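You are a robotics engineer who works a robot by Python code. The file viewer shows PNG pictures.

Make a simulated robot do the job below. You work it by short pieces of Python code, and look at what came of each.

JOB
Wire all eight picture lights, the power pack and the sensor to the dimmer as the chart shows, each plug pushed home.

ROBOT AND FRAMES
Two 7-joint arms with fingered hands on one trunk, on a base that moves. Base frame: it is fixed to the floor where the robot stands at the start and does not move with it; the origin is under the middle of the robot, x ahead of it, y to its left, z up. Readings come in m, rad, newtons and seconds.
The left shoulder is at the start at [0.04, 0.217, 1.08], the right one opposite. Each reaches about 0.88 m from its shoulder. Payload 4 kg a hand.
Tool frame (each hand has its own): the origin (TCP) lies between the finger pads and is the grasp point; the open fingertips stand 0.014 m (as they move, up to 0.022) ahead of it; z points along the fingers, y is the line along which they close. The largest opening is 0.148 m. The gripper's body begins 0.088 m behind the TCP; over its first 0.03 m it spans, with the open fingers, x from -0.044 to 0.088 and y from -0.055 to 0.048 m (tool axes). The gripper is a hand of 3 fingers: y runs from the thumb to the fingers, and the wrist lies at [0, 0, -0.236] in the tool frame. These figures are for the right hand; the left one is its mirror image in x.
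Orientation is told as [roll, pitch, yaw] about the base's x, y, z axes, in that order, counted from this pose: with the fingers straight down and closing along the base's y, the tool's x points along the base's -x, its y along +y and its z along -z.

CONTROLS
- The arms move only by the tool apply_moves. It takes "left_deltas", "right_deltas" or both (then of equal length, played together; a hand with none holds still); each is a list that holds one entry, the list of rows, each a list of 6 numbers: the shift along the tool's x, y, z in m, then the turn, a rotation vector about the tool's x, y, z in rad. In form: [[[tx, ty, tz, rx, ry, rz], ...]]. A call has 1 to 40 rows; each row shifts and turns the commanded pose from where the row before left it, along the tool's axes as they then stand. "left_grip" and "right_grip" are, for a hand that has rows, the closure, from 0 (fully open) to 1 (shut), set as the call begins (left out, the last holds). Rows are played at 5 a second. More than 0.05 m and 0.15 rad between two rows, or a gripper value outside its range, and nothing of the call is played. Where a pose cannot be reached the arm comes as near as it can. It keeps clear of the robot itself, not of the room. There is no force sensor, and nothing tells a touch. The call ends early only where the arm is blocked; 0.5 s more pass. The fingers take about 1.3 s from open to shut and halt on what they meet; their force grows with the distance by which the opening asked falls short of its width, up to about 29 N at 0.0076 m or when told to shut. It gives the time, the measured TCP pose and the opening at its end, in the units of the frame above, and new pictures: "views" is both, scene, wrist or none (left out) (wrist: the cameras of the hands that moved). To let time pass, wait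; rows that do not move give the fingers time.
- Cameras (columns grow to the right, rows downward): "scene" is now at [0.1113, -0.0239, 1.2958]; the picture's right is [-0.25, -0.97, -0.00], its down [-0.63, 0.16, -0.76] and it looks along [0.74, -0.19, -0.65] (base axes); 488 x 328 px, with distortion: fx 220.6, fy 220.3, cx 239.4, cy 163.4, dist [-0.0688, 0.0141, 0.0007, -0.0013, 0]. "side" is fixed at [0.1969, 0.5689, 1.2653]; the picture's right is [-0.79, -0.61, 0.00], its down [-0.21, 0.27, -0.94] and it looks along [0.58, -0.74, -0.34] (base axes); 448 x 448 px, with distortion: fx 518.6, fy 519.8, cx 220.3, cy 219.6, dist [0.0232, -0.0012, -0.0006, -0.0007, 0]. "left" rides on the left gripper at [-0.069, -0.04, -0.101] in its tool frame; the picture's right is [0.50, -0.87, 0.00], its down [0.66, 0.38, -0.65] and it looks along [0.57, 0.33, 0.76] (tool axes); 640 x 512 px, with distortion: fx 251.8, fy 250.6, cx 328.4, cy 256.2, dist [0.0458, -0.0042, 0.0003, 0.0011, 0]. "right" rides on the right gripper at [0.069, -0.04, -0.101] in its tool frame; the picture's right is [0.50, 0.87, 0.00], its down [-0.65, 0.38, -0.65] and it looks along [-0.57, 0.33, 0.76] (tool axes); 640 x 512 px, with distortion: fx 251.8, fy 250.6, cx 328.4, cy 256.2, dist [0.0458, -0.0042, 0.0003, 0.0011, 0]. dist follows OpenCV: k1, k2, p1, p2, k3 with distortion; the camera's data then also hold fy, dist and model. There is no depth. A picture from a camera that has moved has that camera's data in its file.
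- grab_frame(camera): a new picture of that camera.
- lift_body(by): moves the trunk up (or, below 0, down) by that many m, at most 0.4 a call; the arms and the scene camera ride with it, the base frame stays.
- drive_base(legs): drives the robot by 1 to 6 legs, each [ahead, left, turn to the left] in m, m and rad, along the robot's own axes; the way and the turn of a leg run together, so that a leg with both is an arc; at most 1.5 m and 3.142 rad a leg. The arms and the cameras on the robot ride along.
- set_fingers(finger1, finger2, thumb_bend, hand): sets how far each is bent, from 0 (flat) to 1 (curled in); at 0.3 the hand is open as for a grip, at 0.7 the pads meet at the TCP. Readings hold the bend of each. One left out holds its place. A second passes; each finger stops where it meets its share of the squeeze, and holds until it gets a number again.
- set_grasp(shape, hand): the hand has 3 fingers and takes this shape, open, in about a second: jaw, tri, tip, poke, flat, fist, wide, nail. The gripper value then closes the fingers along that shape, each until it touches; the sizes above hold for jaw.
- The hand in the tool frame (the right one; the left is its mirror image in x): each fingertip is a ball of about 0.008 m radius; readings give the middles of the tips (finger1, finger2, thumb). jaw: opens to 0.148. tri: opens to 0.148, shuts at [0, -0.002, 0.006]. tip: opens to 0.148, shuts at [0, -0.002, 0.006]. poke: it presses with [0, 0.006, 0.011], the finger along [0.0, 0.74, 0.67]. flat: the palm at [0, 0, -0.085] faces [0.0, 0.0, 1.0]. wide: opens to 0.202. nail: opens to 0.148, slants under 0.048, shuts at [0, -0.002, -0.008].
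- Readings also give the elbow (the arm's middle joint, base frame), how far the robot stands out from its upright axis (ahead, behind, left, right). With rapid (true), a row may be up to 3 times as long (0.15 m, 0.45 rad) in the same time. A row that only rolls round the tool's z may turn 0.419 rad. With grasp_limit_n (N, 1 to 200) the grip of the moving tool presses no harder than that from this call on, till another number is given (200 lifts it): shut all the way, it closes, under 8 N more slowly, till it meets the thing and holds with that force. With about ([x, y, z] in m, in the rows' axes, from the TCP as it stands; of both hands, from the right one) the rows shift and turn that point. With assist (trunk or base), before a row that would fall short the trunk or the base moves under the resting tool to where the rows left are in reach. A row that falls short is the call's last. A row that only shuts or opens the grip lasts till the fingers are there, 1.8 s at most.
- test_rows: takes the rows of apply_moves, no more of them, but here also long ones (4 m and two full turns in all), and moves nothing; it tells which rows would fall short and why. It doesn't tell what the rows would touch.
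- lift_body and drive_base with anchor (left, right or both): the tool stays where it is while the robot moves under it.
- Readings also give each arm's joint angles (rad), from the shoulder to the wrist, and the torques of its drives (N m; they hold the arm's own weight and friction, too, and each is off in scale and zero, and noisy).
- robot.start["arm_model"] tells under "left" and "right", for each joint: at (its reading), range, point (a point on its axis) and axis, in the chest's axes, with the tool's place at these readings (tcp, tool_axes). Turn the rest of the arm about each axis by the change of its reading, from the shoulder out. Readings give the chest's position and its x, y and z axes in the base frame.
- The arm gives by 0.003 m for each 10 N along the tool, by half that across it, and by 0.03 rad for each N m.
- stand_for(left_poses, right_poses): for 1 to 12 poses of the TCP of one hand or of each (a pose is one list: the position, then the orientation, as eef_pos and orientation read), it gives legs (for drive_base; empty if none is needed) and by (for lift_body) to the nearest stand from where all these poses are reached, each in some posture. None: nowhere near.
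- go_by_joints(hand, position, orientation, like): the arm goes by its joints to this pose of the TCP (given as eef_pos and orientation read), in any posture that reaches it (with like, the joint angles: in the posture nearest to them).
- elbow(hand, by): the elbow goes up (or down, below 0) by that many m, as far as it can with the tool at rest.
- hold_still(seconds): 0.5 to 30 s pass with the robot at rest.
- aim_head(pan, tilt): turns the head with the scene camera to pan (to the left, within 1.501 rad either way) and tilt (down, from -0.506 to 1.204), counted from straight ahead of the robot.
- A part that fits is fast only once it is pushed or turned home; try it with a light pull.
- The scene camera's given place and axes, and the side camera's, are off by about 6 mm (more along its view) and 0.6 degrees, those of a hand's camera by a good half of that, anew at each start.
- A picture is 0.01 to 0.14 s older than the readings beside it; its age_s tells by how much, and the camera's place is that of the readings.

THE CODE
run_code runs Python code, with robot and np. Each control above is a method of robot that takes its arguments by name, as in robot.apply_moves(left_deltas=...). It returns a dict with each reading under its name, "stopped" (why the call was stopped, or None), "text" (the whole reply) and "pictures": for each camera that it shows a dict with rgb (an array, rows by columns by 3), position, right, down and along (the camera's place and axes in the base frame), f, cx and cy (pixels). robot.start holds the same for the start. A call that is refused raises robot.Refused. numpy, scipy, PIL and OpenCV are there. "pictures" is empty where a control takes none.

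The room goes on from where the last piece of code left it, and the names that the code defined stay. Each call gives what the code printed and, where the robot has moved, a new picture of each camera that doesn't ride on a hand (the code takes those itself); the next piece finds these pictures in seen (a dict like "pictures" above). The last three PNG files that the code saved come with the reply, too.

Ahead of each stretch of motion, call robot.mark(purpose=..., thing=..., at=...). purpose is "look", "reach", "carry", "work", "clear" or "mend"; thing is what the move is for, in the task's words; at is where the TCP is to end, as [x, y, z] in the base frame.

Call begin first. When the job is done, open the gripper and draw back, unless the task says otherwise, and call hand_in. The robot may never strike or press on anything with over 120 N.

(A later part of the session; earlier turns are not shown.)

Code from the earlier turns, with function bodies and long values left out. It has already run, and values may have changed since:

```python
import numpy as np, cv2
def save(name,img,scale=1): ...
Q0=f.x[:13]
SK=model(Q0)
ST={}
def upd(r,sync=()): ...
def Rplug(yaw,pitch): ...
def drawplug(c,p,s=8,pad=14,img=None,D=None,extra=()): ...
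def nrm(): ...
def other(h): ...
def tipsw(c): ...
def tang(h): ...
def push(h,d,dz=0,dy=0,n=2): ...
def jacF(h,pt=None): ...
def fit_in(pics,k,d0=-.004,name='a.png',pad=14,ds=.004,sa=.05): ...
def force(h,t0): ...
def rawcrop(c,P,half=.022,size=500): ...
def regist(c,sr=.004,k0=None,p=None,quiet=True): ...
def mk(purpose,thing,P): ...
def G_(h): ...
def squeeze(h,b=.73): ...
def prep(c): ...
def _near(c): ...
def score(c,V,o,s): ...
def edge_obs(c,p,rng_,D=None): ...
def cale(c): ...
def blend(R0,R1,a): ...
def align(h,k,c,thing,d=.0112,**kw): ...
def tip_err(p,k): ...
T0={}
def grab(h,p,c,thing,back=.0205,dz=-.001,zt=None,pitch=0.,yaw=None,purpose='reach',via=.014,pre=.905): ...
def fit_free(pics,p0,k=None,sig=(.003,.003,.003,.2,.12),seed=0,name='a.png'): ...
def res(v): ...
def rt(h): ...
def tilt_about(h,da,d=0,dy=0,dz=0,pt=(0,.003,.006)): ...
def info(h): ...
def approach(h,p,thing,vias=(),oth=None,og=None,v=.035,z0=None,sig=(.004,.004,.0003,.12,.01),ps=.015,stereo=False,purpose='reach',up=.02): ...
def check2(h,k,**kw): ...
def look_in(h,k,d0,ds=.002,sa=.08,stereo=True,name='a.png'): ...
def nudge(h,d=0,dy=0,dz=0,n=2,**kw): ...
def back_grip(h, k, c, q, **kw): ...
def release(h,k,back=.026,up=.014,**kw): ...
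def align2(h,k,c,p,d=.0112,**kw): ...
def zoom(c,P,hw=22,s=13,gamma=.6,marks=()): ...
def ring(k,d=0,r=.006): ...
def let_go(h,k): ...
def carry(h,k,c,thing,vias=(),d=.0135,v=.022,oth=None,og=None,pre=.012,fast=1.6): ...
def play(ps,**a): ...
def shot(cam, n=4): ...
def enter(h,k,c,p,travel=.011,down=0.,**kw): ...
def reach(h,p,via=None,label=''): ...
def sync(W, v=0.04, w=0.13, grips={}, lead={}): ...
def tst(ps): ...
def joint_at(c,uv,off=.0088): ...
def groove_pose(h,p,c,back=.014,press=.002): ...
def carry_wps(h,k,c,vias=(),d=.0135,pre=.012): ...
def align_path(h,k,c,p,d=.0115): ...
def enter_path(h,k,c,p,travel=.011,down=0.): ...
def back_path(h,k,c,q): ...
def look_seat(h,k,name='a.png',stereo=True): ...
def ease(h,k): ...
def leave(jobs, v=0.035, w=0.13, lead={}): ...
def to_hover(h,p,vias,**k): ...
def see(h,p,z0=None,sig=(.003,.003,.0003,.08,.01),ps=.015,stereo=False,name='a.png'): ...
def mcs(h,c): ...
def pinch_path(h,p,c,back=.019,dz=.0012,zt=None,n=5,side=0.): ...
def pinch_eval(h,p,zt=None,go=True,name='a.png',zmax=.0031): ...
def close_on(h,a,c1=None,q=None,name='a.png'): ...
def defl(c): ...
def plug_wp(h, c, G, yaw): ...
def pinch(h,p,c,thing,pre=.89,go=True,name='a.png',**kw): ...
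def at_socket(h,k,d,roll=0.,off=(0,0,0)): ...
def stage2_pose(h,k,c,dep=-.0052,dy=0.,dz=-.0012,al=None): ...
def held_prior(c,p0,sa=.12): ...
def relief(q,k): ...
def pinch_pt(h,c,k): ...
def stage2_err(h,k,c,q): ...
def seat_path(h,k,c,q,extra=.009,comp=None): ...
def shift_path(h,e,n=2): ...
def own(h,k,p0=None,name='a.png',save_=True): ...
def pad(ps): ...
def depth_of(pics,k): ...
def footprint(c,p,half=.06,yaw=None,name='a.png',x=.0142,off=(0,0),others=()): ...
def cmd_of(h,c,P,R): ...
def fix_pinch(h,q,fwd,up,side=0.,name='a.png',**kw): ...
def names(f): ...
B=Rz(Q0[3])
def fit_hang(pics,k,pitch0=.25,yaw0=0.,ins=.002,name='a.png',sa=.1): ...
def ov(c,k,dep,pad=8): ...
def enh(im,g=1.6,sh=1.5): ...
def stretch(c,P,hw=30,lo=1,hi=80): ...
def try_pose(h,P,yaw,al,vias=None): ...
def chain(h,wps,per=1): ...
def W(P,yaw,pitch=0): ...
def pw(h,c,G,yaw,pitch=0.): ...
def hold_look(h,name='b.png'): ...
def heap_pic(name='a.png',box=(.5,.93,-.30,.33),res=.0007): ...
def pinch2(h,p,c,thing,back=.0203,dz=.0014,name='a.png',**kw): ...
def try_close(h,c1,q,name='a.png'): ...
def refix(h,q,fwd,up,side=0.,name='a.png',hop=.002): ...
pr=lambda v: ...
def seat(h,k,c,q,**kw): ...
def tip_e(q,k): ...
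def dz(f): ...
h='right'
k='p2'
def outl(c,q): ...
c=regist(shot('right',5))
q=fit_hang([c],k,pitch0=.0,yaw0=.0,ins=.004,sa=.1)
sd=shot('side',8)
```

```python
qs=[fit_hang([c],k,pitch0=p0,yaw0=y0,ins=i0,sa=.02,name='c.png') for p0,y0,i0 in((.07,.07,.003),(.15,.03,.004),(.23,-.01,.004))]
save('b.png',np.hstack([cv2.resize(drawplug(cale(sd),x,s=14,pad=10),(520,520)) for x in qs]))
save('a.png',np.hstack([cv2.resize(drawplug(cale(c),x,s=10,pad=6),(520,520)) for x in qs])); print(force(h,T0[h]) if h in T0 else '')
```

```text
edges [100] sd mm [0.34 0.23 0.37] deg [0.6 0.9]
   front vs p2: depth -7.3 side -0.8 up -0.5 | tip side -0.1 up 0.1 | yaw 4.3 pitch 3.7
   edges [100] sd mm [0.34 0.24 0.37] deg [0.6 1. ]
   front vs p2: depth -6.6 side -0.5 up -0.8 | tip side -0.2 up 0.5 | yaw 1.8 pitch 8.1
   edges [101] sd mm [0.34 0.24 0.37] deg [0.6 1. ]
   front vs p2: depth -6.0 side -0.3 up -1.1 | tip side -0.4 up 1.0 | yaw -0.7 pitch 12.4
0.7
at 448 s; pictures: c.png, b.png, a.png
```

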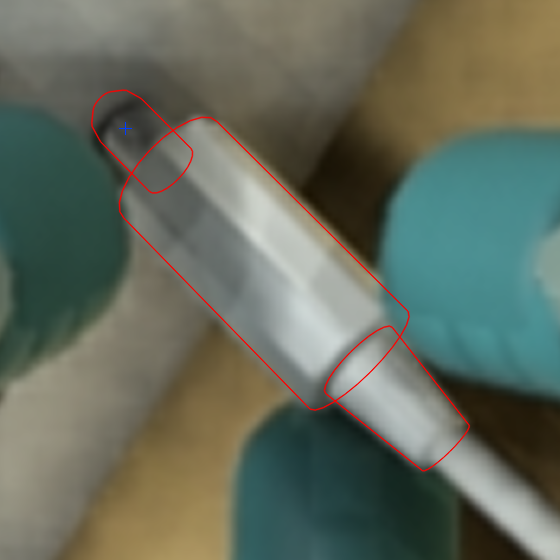

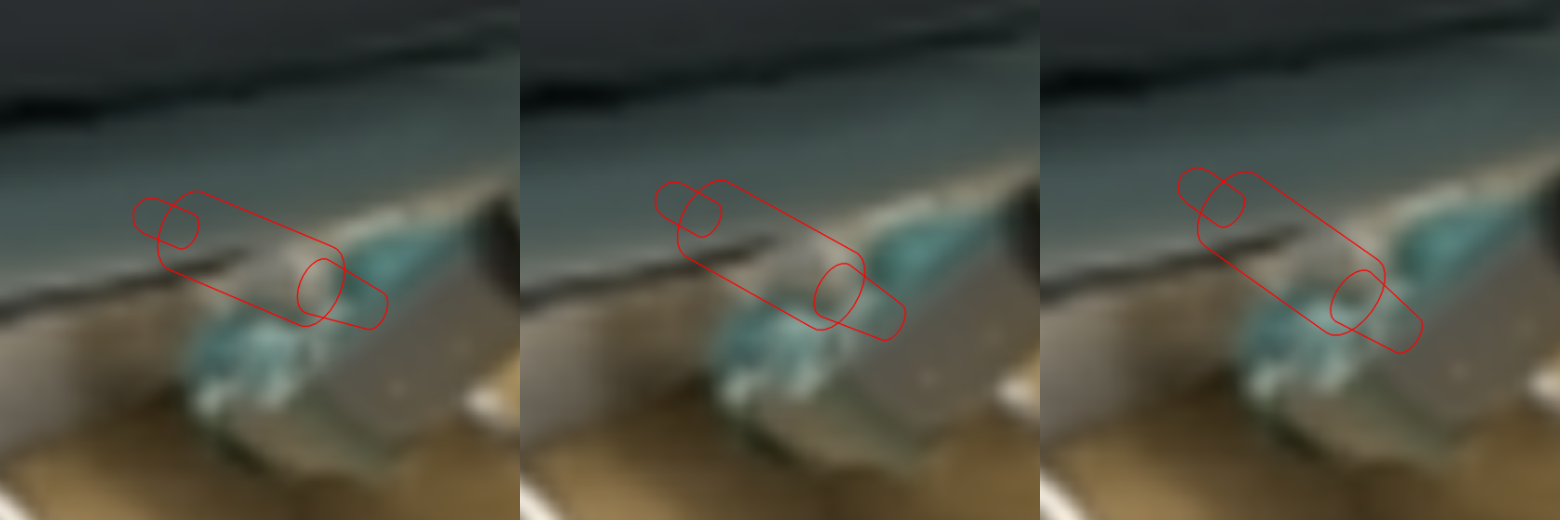

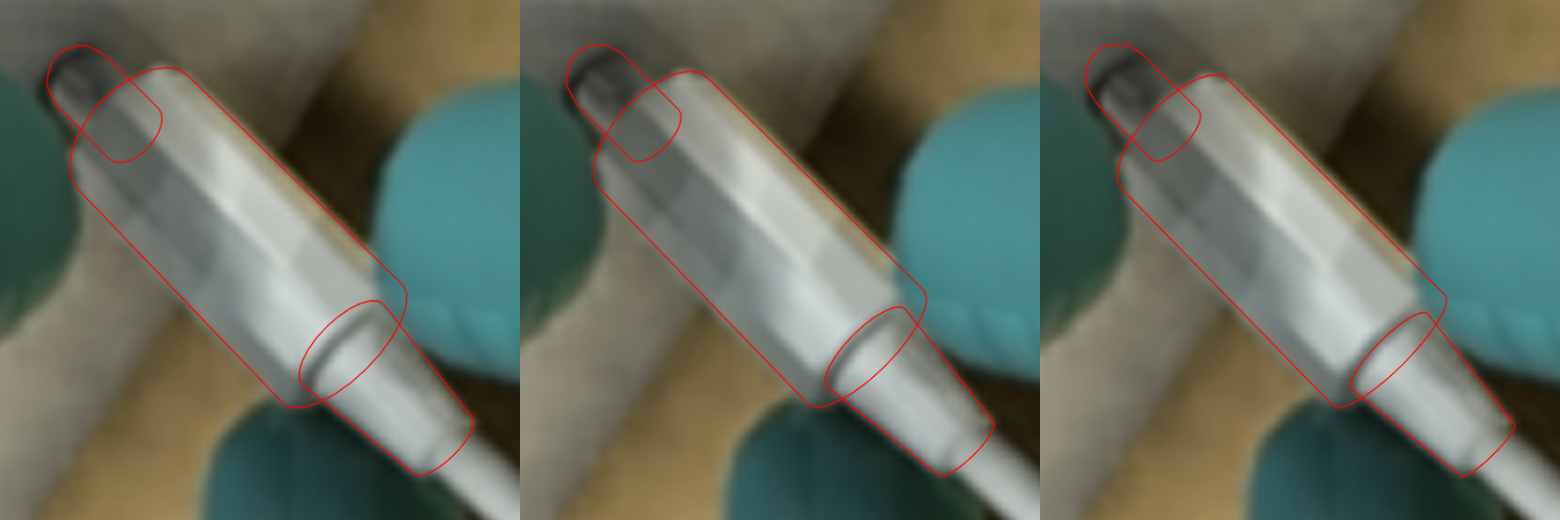

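```python
play({h:shift_path(h,[-.002,0.,.0065],5)})
c=regist(shot('right',5))
qs=[fit_hang([c],k,pitch0=p0,yaw0=y0,ins=i0,sa=.025,name='c.png') for p0,y0,i0 in((-.06,.05,.003),(.02,.0,.004),(.10,-.04,.004))]; q=qs[1]
print(np.round(relief(q,k)*1e3,1),np.round(pinch_pt(h,c,k)*1e3,1),np.round((tipsw(c)-SK[k])@B*1e3,1).tolist(),'m-c',np.round(mcs(h,c)@B*1e3,1),defl(c),rt(h))
save('a.png',np.hstack([cv2.resize(drawplug(cale(c),x,s=10,pad=6),(520,520)) for x in qs]))
```

```text
right t=450.1 m-c [-0.5 -0.3  2.2] q [ 1.19 -0.02 -1.57  1.42  0.85 -1.75 -1.05]
   right p3,red,blue,yellow dropped [] e [ 0.3  0.6 -1.  -1.2  0.4  1.9]
   edges [96] sd mm [0.42 0.25 0.4 ] deg [0.8 1.1]
   front vs p2: depth -6.3 side -0.2 up 1.4 | tip side -0.1 up 0.2 | yaw 0.4 pitch -7.1
   edges [97] sd mm [0.41 0.26 0.4 ] deg [0.8 1.1]
   front vs p2: depth -5.4 side 0.3 up 0.8 | tip side -0.2 up 0.4 | yaw -2.9 pitch -2.3
   edges [100] sd mm [0.4  0.27 0.39] deg [0.8 1.2]
   front vs p2: depth -4.8 side 0.6 up 0.5 | tip side -0.3 up 0.8 | yaw -5.7 pitch 2.0
[-38.4   1.9   2.1] [-34.2   0.3   4.8] [[-38.1, -8.2, -2.2], [-37.3, 11.0, 0.5], [-15.9, 0.9, 26.2]] m-c [-0.9 -0.1  0.5] -1.3 r [12.8 12.5] t [-4.3 -1.3] z [6.4 5.4]
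at 450 s; pictures: scene, side, c.png, a.png
```

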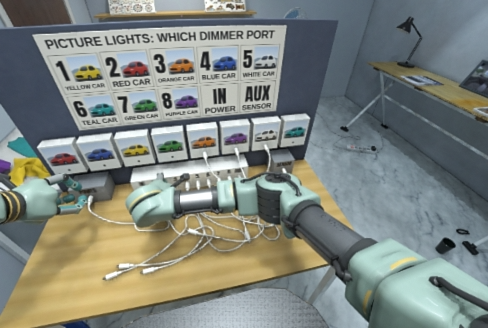

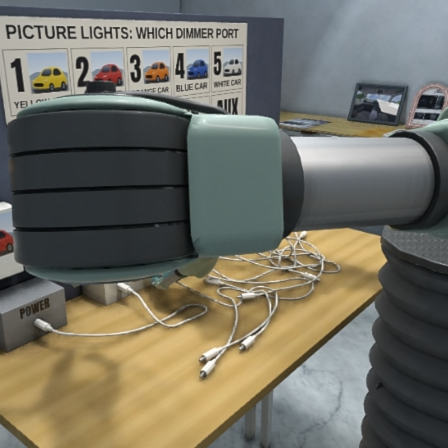

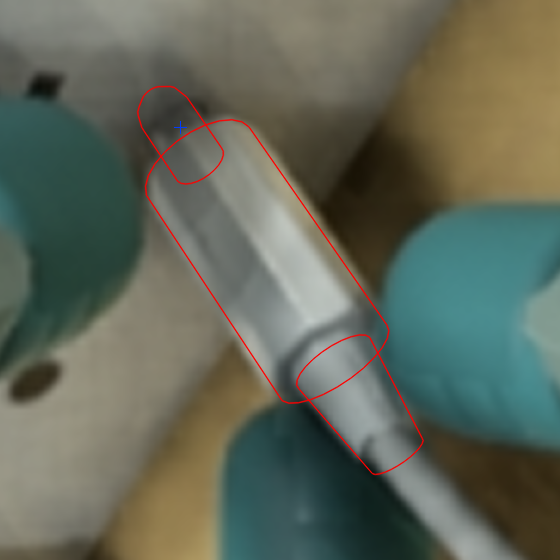

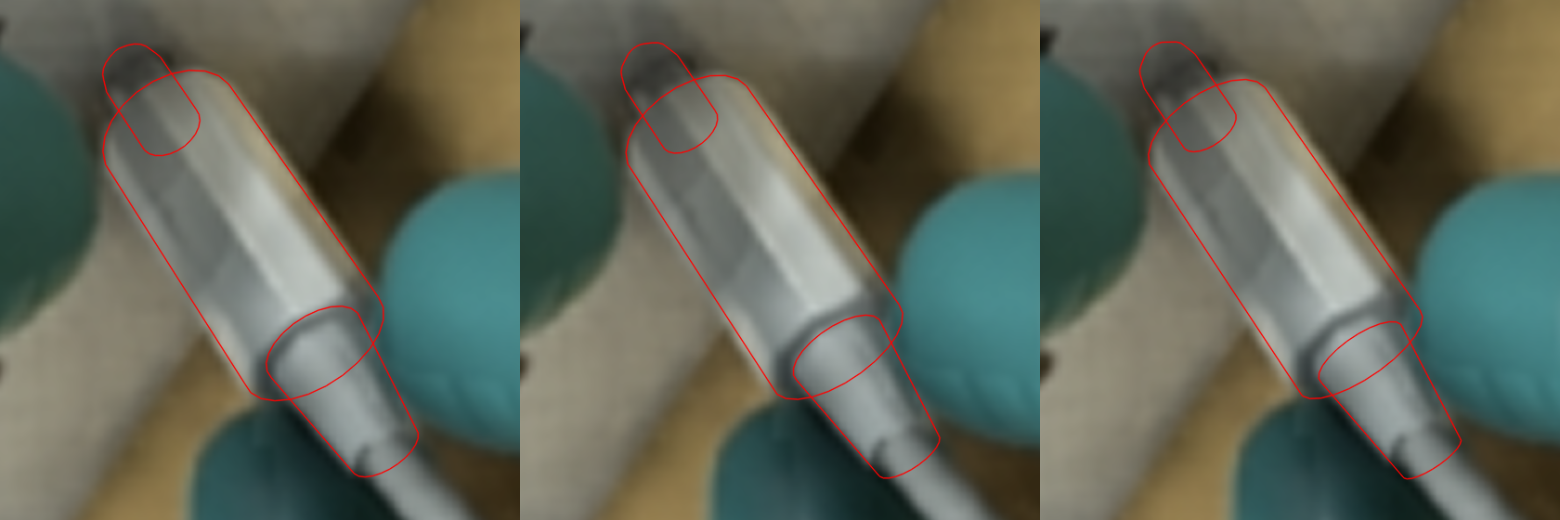

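```python
upd(robot.set_fingers(finger1=.73,finger2=.73,thumb_bend=.635,hand=h))
c=regist(shot('right',5))
qs=[fit_hang([c],k,pitch0=p0,yaw0=y0,ins=i0,sa=.025,name='c.png') for p0,y0,i0 in((-.15,.05,.003),(-.07,.0,.004),(.01,-.04,.004))]; q=qs[1]
print(np.round(relief(q,k)*1e3,1),np.round(pinch_pt(h,c,k)*1e3,1),np.round((tipsw(c)-SK[k])@B*1e3,1).tolist(),'m-c',np.round(mcs(h,c)@B*1e3,1),defl(c),rt(h))
save('a.png',np.hstack([cv2.resize(drawplug(cale(c),x,s=10,pad=6),(520,520)) for x in qs]))
# hand compliance model: displacement of the tips per N of backward force
try:
    J=jacF(h); print(np.round(J,2))
except Exception as e: print(e)
```

```text
right p3,red,blue,yellow dropped [] e [-0.5 -0.6  0.8 -0.8  0.3  1.2]
   edges [12] sd mm [0.65 0.34 0.47] deg [1.2 1.3]
   front vs p2: depth -7.6 side 0.1 up 0.9 | tip side 0.5 up -0.5 | yaw 2.4 pitch -8.5
   edges [15] sd mm [1.   0.38 0.47] deg [1.2 1.3]
   front vs p2: depth -5.5 side 0.0 up 0.4 | tip side 0.1 up -0.3 | yaw 0.0 pitch -3.9
   edges [15] sd mm [0.56 0.34 0.46] deg [1.2 1.4]
   front vs p2: depth -6.4 side 0.6 up -0.0 | tip side 0.1 up 0.0 | yaw -2.9 pitch 0.5
[-38.4   0.    2.6] [-36.5   0.8   4.8] [[-37.2, -3.7, 5.4], [-37.3, 5.4, 5.7], [-19.6, 1.4, 23.0]] m-c [-5.3 -0.3  1.3] -0.8 r [5.3 4.6] t [0.5 0.4] z [4.  3.8]
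[[ 0.31  0.    0.58]
 [ 0.28 -0.66 -0.11]
 [ 0.11  0.07  0.27]
 [-0.25  0.29  0.1 ]
 [-0.15  0.01 -0.18]
 [-0.06  0.18 -0.08]
 [-0.    0.   -0.  ]]
at 451 s; pictures: scene, side, c.png, a.png
```

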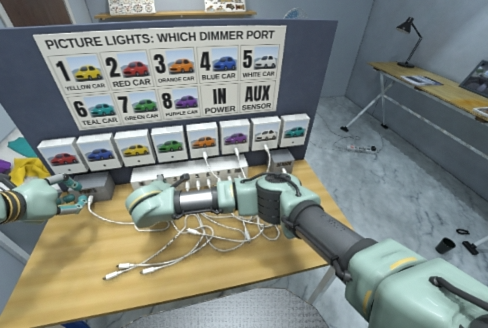

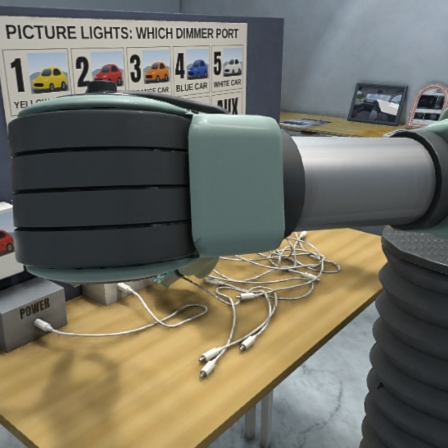

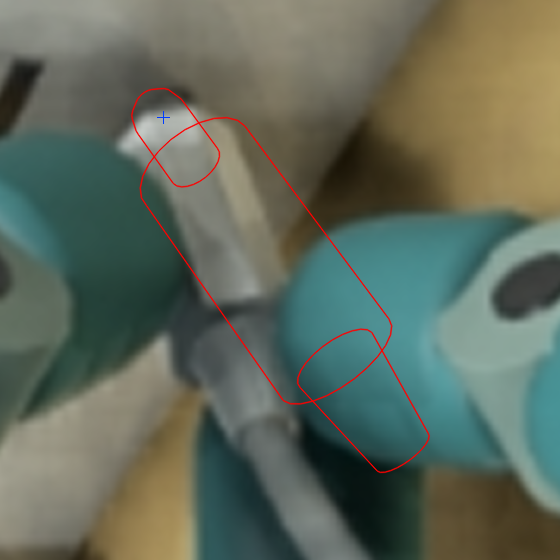

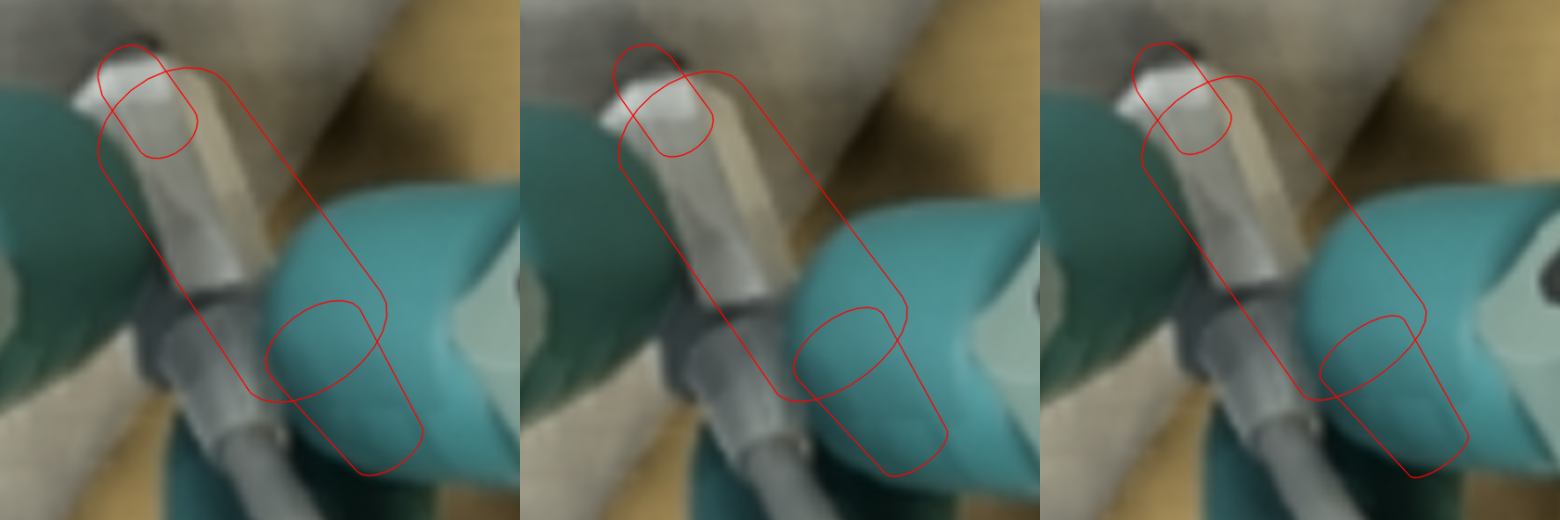

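```python
qs=[fit_hang([c],k,pitch0=p0,yaw0=y0,ins=i0,sa=.04,name='c.png') for p0,y0,i0 in((-.25,-.08,.005),(-.35,-.02,.005),(-.45,.04,.005))]; q=qs[1]
print([np.round(relief(x,k)*1e3,1) for x in qs],force(h,T0[h]),np.round(np.array(ST['right_joint torques'])-T0[h],1))
save('a.png',np.hstack([cv2.resize(drawplug(cale(c),x,s=10,pad=6),(520,520)) for x in qs])); save('b.png',zoom(c,SK[k]-.02*nrm()+[0,0,.006],40,11))
```

```text
edges [46] sd mm [0.52 0.3  0.43] deg [1.4 1.3]
   front vs p2: depth -4.4 side 0.5 up 1.4 | tip side -0.5 up -1.5 | yaw -6.4 pitch -17.6
   edges [44] sd mm [0.51 0.28 0.43] deg [1.3 1.2]
   front vs p2: depth -5.3 side 0.7 up 1.7 | tip side 0.2 up -1.7 | yaw -3.0 pitch -21.1
   edges [40] sd mm [0.57 0.31 0.43] deg [1.4 1.2]
   front vs p2: depth -5.4 side 0.3 up 2.0 | tip side 0.5 up -2.0 | yaw 0.9 pitch -25.2
[array([-35.6,   4.1,  11.4]), array([-36.1,   2.3,  13.6]), array([-35.2,  -0.1,  16.1])] 1.2 [ 0.8  0.1  0.2 -0.6 -0.2  0.1 -0. ]
at 451 s; pictures: c.png, a.png, b.png
```

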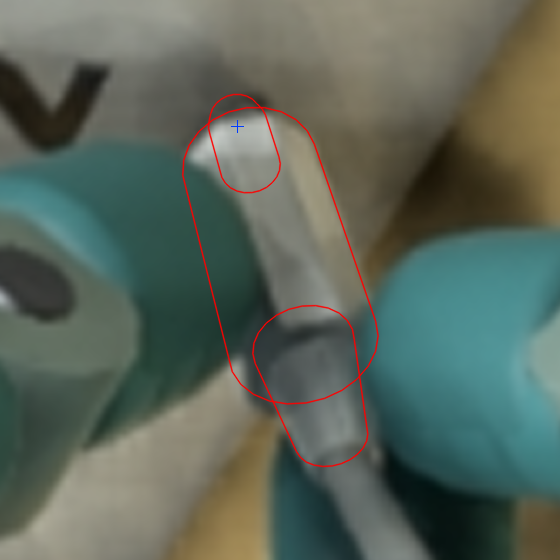

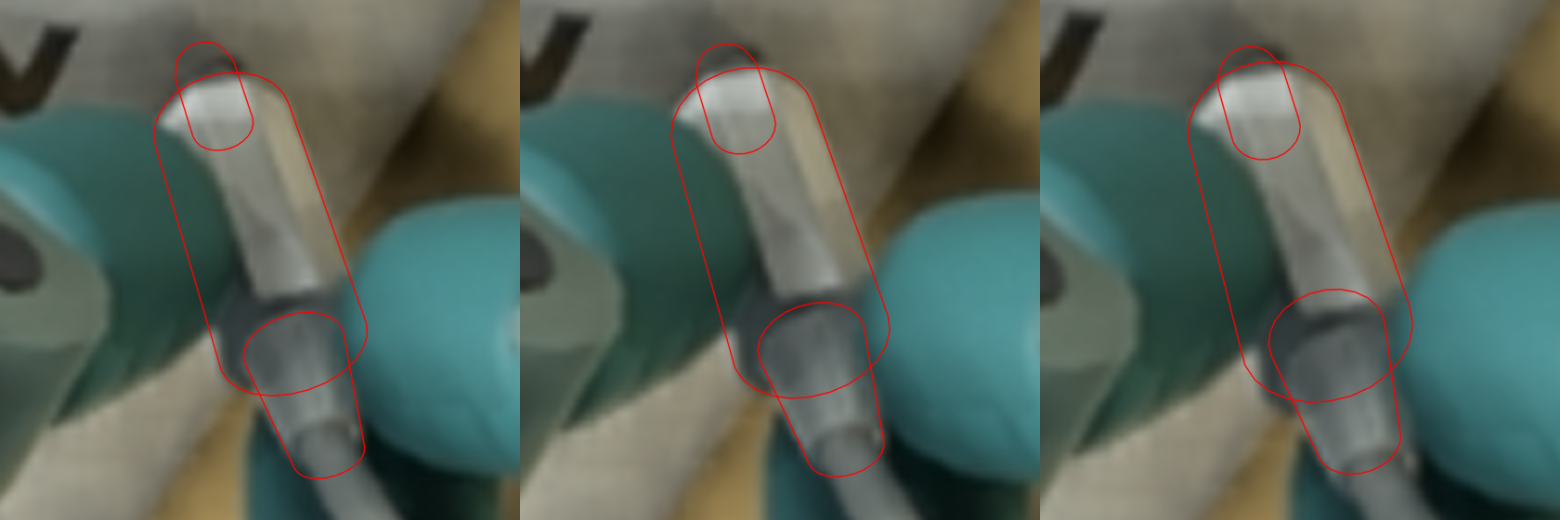

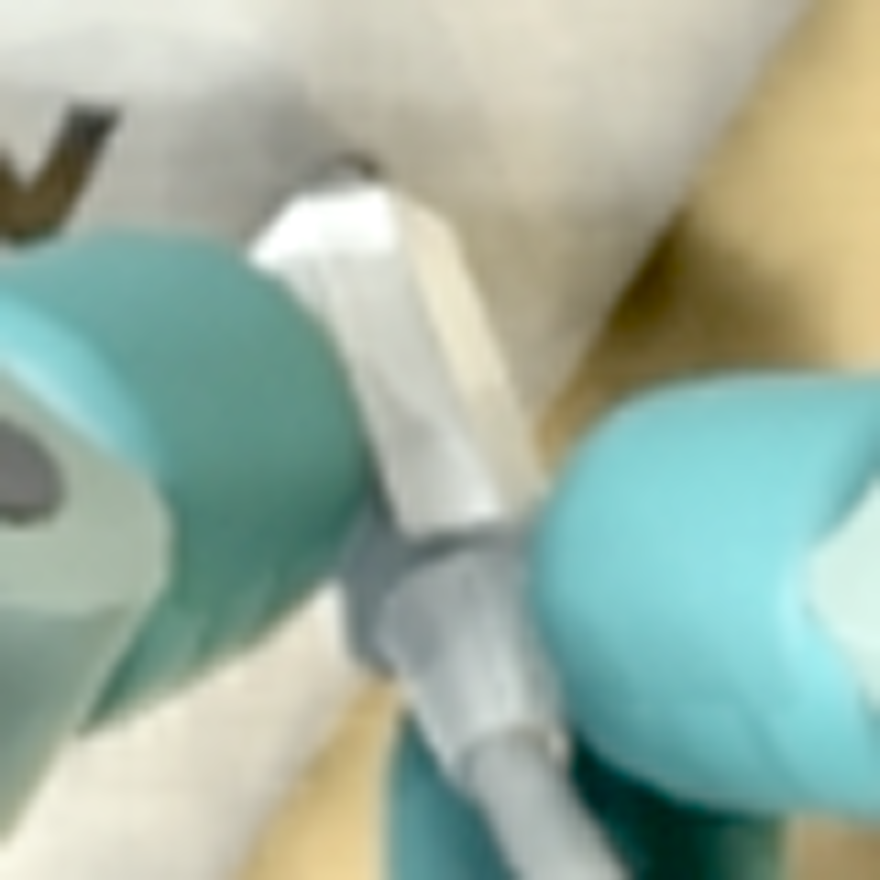

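```python
upd(robot.set_fingers(thumb_bend=.588,hand=h))
play({h:shift_path(h,[-.0018,-.001,-.0135],7)})
c=regist(shot('right',5))
def multi(c,k,hyp,name='a.png'):
    qs=[fit_hang([c],k,pitch0=p0,yaw0=y0,ins=i0,sa=.025,name='c.png') for p0,y0,i0 in hyp]
    print([np.round(relief(x,k)*1e3,1).tolist() for x in qs],'pinch',np.round(pinch_pt(h,c,k)*1e3,1),np.round((tipsw(c)-SK[k])@B*1e3,1).tolist(),'m-c',np.round(mcs(h,c)@B*1e3,1),defl(c),rt(h))
    save(name,np.hstack([cv2.resize(drawplug(cale(c),x,s=10,pad=6),(520,520)) for x in qs])); return qs
qs=multi(c,k,((-.06,.04,.004),(.03,.0,.004),(.12,-.04,.004)))
```

```text
right t=453.9 m-c [-1.4 -1.2  2.3] q [ 1.17 -0.02 -1.59  1.4   0.82 -1.73 -1.05]
   right p3,red,blue,yellow dropped [] e [-1.1  0.  -0.9 -0.4  0.5 -0.4]
   edges [76] sd mm [0.42 0.26 0.4 ] deg [0.9 1. ]
   front vs p2: depth -6.8 side 0.4 up 0.3 | tip side 0.3 up -0.5 | yaw -0.9 pitch -4.7
   edges [75] sd mm [0.41 0.26 0.39] deg [0.9 1. ]
   front vs p2: depth -6.2 side 0.6 up 0.0 | tip side -0.0 up -0.1 | yaw -3.8 pitch -0.8
   edges [76] sd mm [0.39 0.26 0.38] deg [0.9 1.1]
   front vs p2: depth -5.7 side 0.7 up -0.2 | tip side -0.4 up 0.3 | yaw -6.8 pitch 3.0
[[-39.7, 1.0, 3.0], [-39.2, 2.8, 0.5], [-38.4, 4.6, -1.9]] pinch [-35.4  -1.   -8.6] [[-34.7, -4.6, -6.4], [-34.6, 4.3, -6.5], [-16.0, -0.6, 15.6]] m-c [-1.7 -0.8 -0.2] 4.2 r [3.6 4.2] t [2.  2.3] z [4.1 4.3]
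at 454 s; pictures: scene, side, c.png, a.png
```

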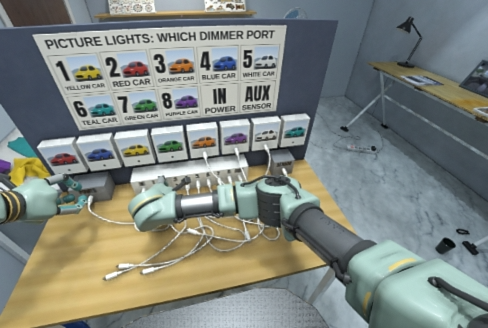

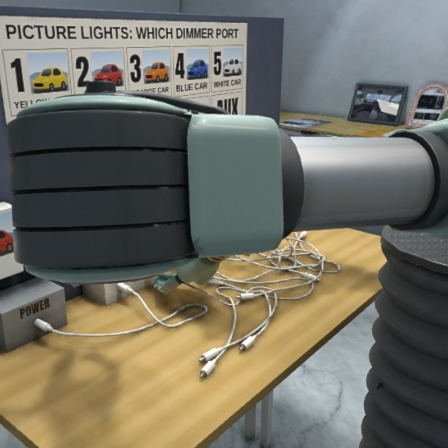

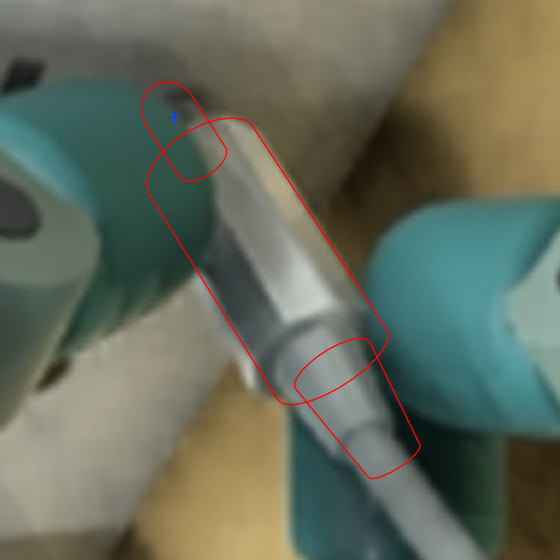

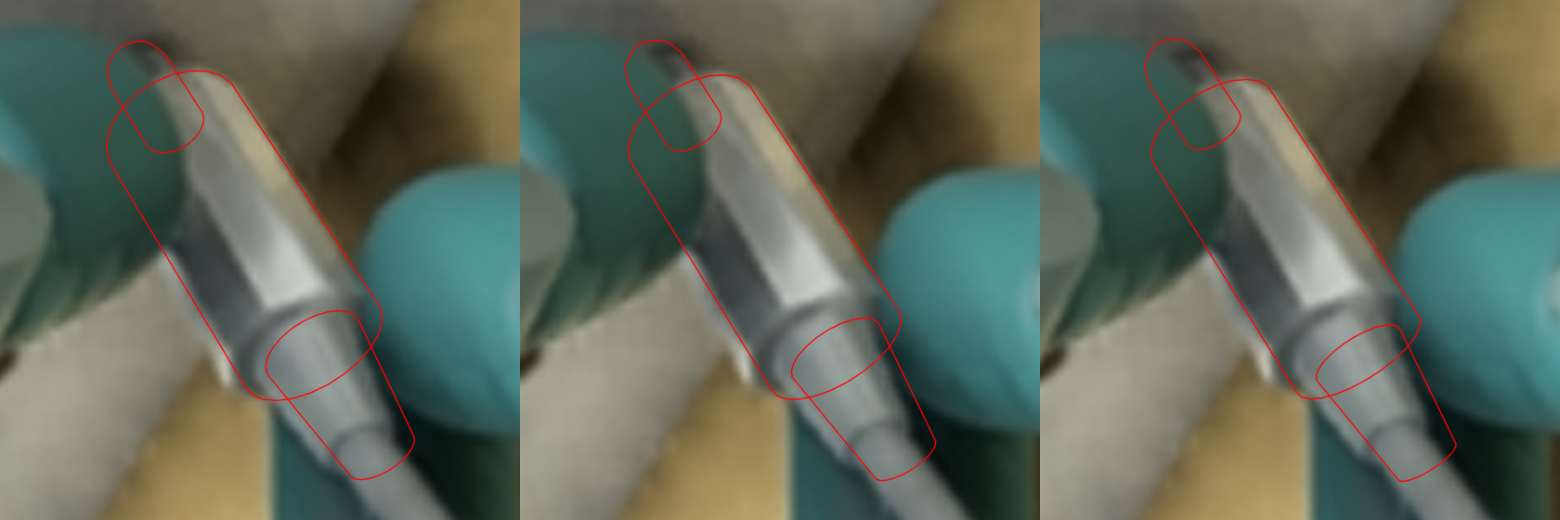

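```python
def cand(k,dep,yw,pt,piv=.002):
    X=Rplug(Q0[3]+yw,pt)[:,0]; return np.r_[SK[k]+piv*nrm()+(dep-piv)*X,Q0[3]+yw,pt]
ims=[]
for dep,yw,pt in((-.0052,-.03,-.10),(-.0052,-.09,-.03),(-.0052,.03,-.17)):
    x=cand(k,dep,yw,pt); ims.append(cv2.resize(drawplug(cale(c),x,s=10,pad=8),(520,520))); print(np.round(relief(x,k)*1e3,1))
save('a.png',np.hstack(ims)); sd=shot('side',8)
save('b.png',np.hstack([cv2.resize(zoom(c,SK[k]-.02*nrm(),32,11),(700,700)),cv2.resize(drawplug(cale(sd),cand(k,-.0052,-.03,-.10),s=14,pad=14),(700,700))]))
```

```text
[-38.    1.2   4. ]
[-38.    3.6   1.2]
[-37.6  -1.2   6.8]
at 454 s; pictures: a.png, b.png
```

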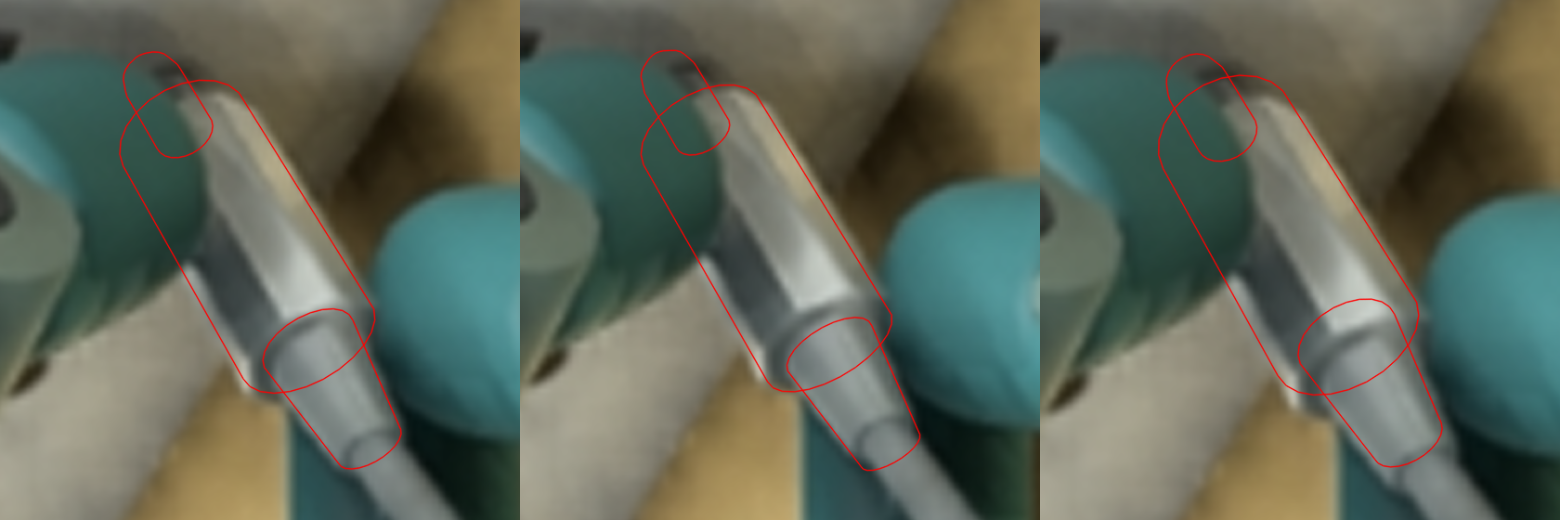

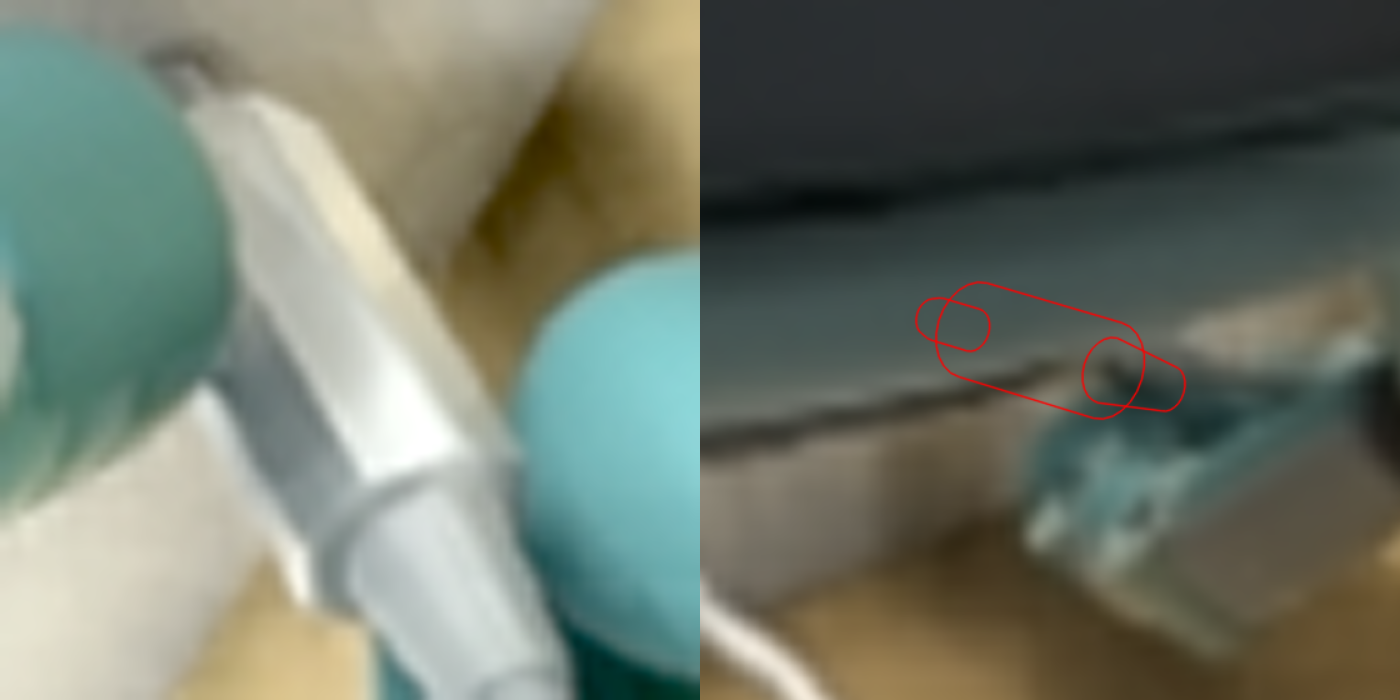

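```python
upd(robot.set_fingers(thumb_bend=.563,hand=h))
play({h:shift_path(h,[.0,-.0005,-.0047],4)})
c=regist(shot('right',5))
def cands(c,k,L,name='a.png'):
    ims=[]
    for dep,yw,pt in L:
        x=cand(k,dep,yw,pt); ims.append(cv2.resize(drawplug(cale(c),x,s=10,pad=8),(520,520))); print(np.round(relief(x,k)*1e3,1),end=' ')
    print('pinch',np.round(pinch_pt(c['cam'],c,k)*1e3,1),np.round((tipsw(c)-SK[k])@B*1e3,1).tolist(),'m-c',np.round(mcs(c['cam'],c)@B*1e3,1),defl(c),rt(c['cam']))
    save(name,np.hstack(ims))
cands(c,k,((-.006,.03,-.04),(-.006,-.0,.02),(-.006,-.04,.07)))
```

```text
right t=456.1 m-c [-0.6 -1.5  1.7] q [ 1.17 -0.02 -1.6   1.4   0.81 -1.72 -1.05]
   right p3,red,blue,yellow dropped ['p1'] e [ 0.1  0.1 -0.1 -1.9 -0.4  1.9]
[-38.9  -1.2   1.6] [-39.   -0.   -0.8] [-38.9   1.6  -2.9] pinch [-35.9  -1.2 -13.2] [[-35.3, -4.8, -11.0], [-35.2, 4.1, -11.1], [-12.4, -0.1, 14.1]] m-c [-1.7 -0.5  1.2] 0.4 r [3.6 4.2] t [2.  2.3] z [4.1 4.3]
at 456 s; pictures: scene, side, a.png
```

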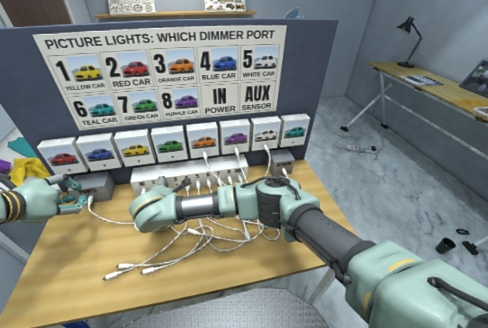

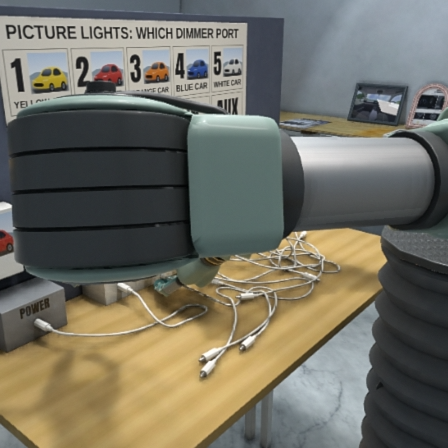

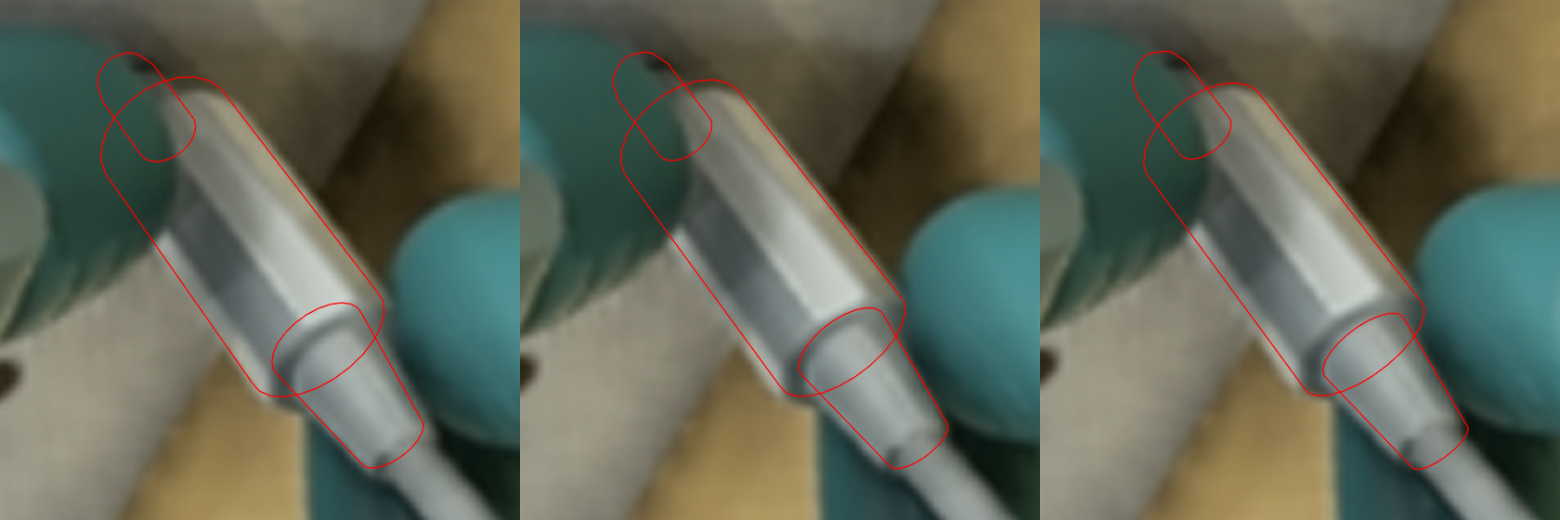

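```python
play({h:shift_path(h,[.0012,0,0],2)})
upd(robot.set_fingers(finger1=.688,finger2=.688,hand=h)); upd(robot.set_fingers(finger1=.648,finger2=.648,hand=h))
c=regist(shot('right',5))
qs=multi(c,k,((.12,.05,.004),(.22,.02,.003),(.36,.03,.002)))
```

```text
right t=457.0 m-c [-0.7 -1.1  1.2] q [ 1.17 -0.02 -1.6   1.39  0.81 -1.71 -1.05]
   right p3,red,blue,yellow dropped [] e [-0.4  0.7  0.2 -1.6  0.4  1.9]
   edges [134] sd mm [0.3  0.22 0.33] deg [0.7 1.1]
   front vs p2: depth -9.5 side -1.3 up -1.5 | tip side -0.3 up -0.1 | yaw 6.0 pitch 8.8
   edges [134] sd mm [0.3  0.23 0.34] deg [0.7 1.1]
   front vs p2: depth -9.1 side -1.1 up -1.7 | tip side -0.5 up 0.4 | yaw 3.6 pitch 12.8
   edges [135] sd mm [0.31 0.24 0.36] deg [0.7 1.1]
   front vs p2: depth -8.6 side -0.8 up -2.0 | tip side -0.7 up 0.9 | yaw 0.8 pitch 17.5
[[-42.0, -4.7, -6.5], [-41.2, -3.1, -9.0], [-40.0, -1.3, -11.9]] pinch [-34.1  -1.3 -14.4] [[-37.9, -18.2, -19.8], [-38.7, 16.3, -21.2], [-9.3, -0.3, 12.8]] m-c [-1.  -1.3 -0.1] -0.8 r [19.5 20. ] t [ 1.1 -0.4] z [5.5 5.9]
at 459 s; pictures: scene, side, c.png, a.png
```

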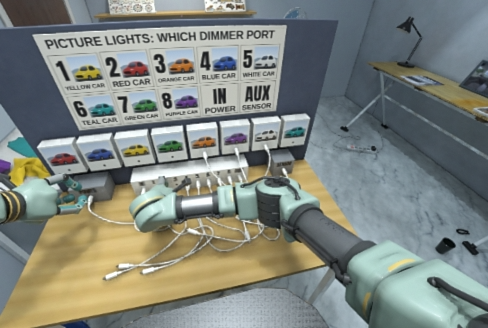

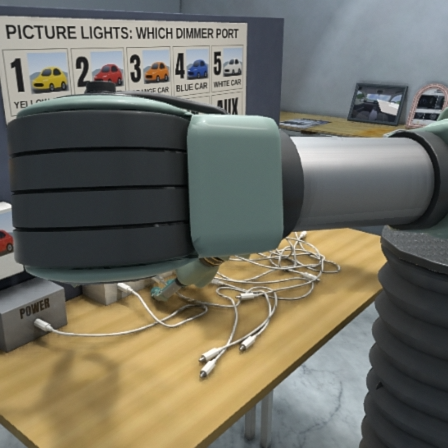

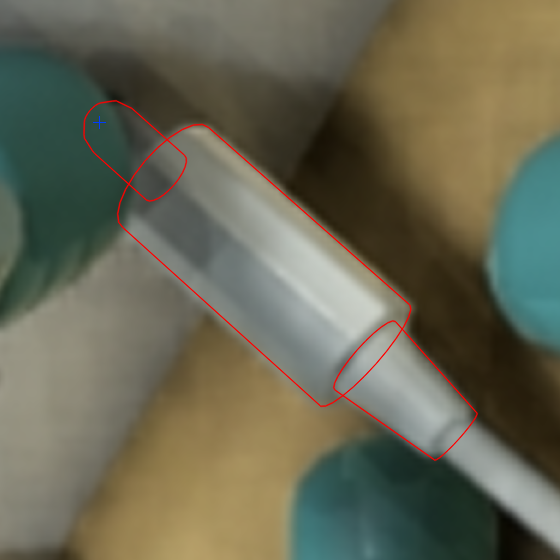

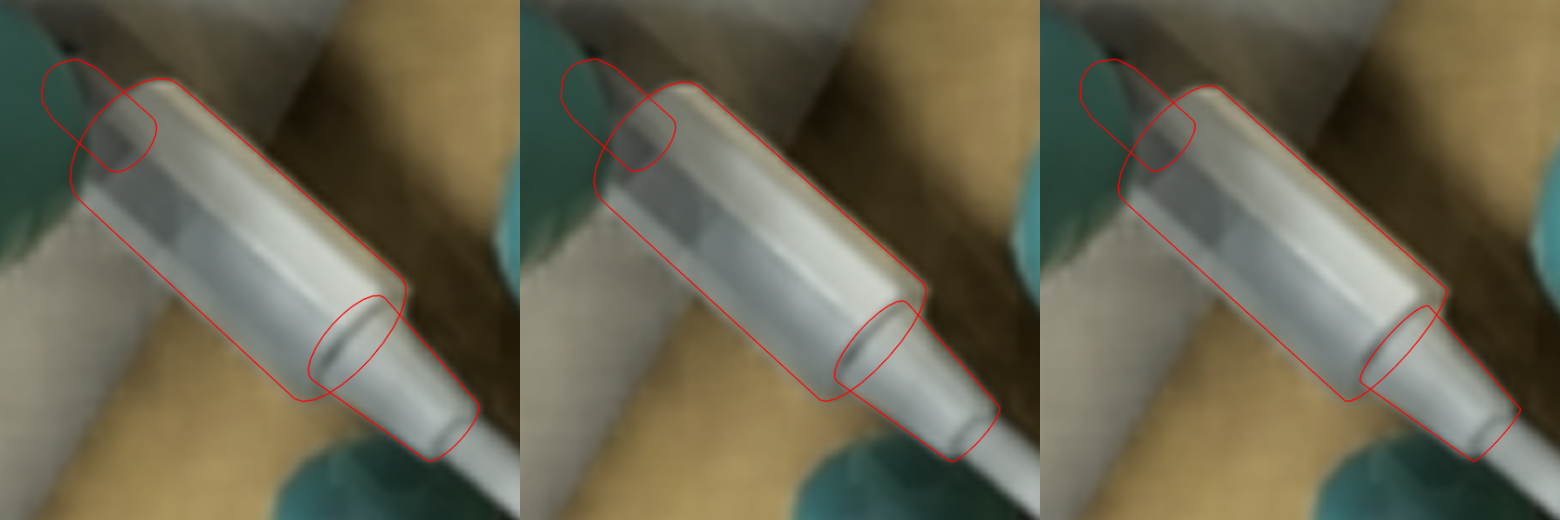

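```python
sd=shot('side',10)
save('b.png',np.hstack([cv2.resize(drawplug(cale(sd),x,s=14,pad=10),(520,520)) for x in qs]))
e=np.array([-.0387,-.0019,-.0062])-pinch_pt(h,c,k); mc=mcs(h,c)@B; print(np.round(e*1e3,1))
play({h:shift_path(h,e+[-.0003,-.0005,0],4)})
c=regist(shot('right',5))
qs=multi(c,k,((.2,.05,.002),(.28,.03,.002),(.36,.0,.002)))
```

```text
[-4.6 -0.6  8.2]
  right t=460.1 m-c [-2.2 -0.8  1.6] q [ 1.17 -0.01 -1.58  1.43  0.83 -1.76 -1.04]
   right p1,p3,red,blue,yellow dropped [] e [-0.7  0.3  0.2 -0.4 -0.3 -1.1]
   edges [141] sd mm [0.33 0.23 0.34] deg [0.7 1.1]
   front vs p2: depth -9.1 side -1.1 up -1.6 | tip side -0.4 up 0.3 | yaw 4.6 pitch 11.6
   edges [142] sd mm [0.32 0.23 0.34] deg [0.7 1.1]
   front vs p2: depth -8.6 side -0.9 up -1.9 | tip side -0.5 up 0.6 | yaw 2.6 pitch 15.1
   edges [145] sd mm [0.33 0.24 0.35] deg [0.7 1.1]
   front vs p2: depth -8.1 side -0.7 up -2.1 | tip side -0.6 up 0.9 | yaw 0.5 pitch 18.7
[[-41.3, -3.7, -8.3], [-40.4, -2.4, -10.5], [-39.4, -1.0, -12.7]] pinch [-39.4  -3.3  -5.4] [[-43.1, -20.2, -10.8], [-44.0, 14.3, -12.2], [-14.6, -2.3, 21.9]] m-c [-2.1 -2.1  0.4] -0.6 r [19.5 20. ] t [ 1.1 -0.4] z [5.5 5.9]
at 460 s; pictures: scene, side, b.png, c.png, a.png
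```

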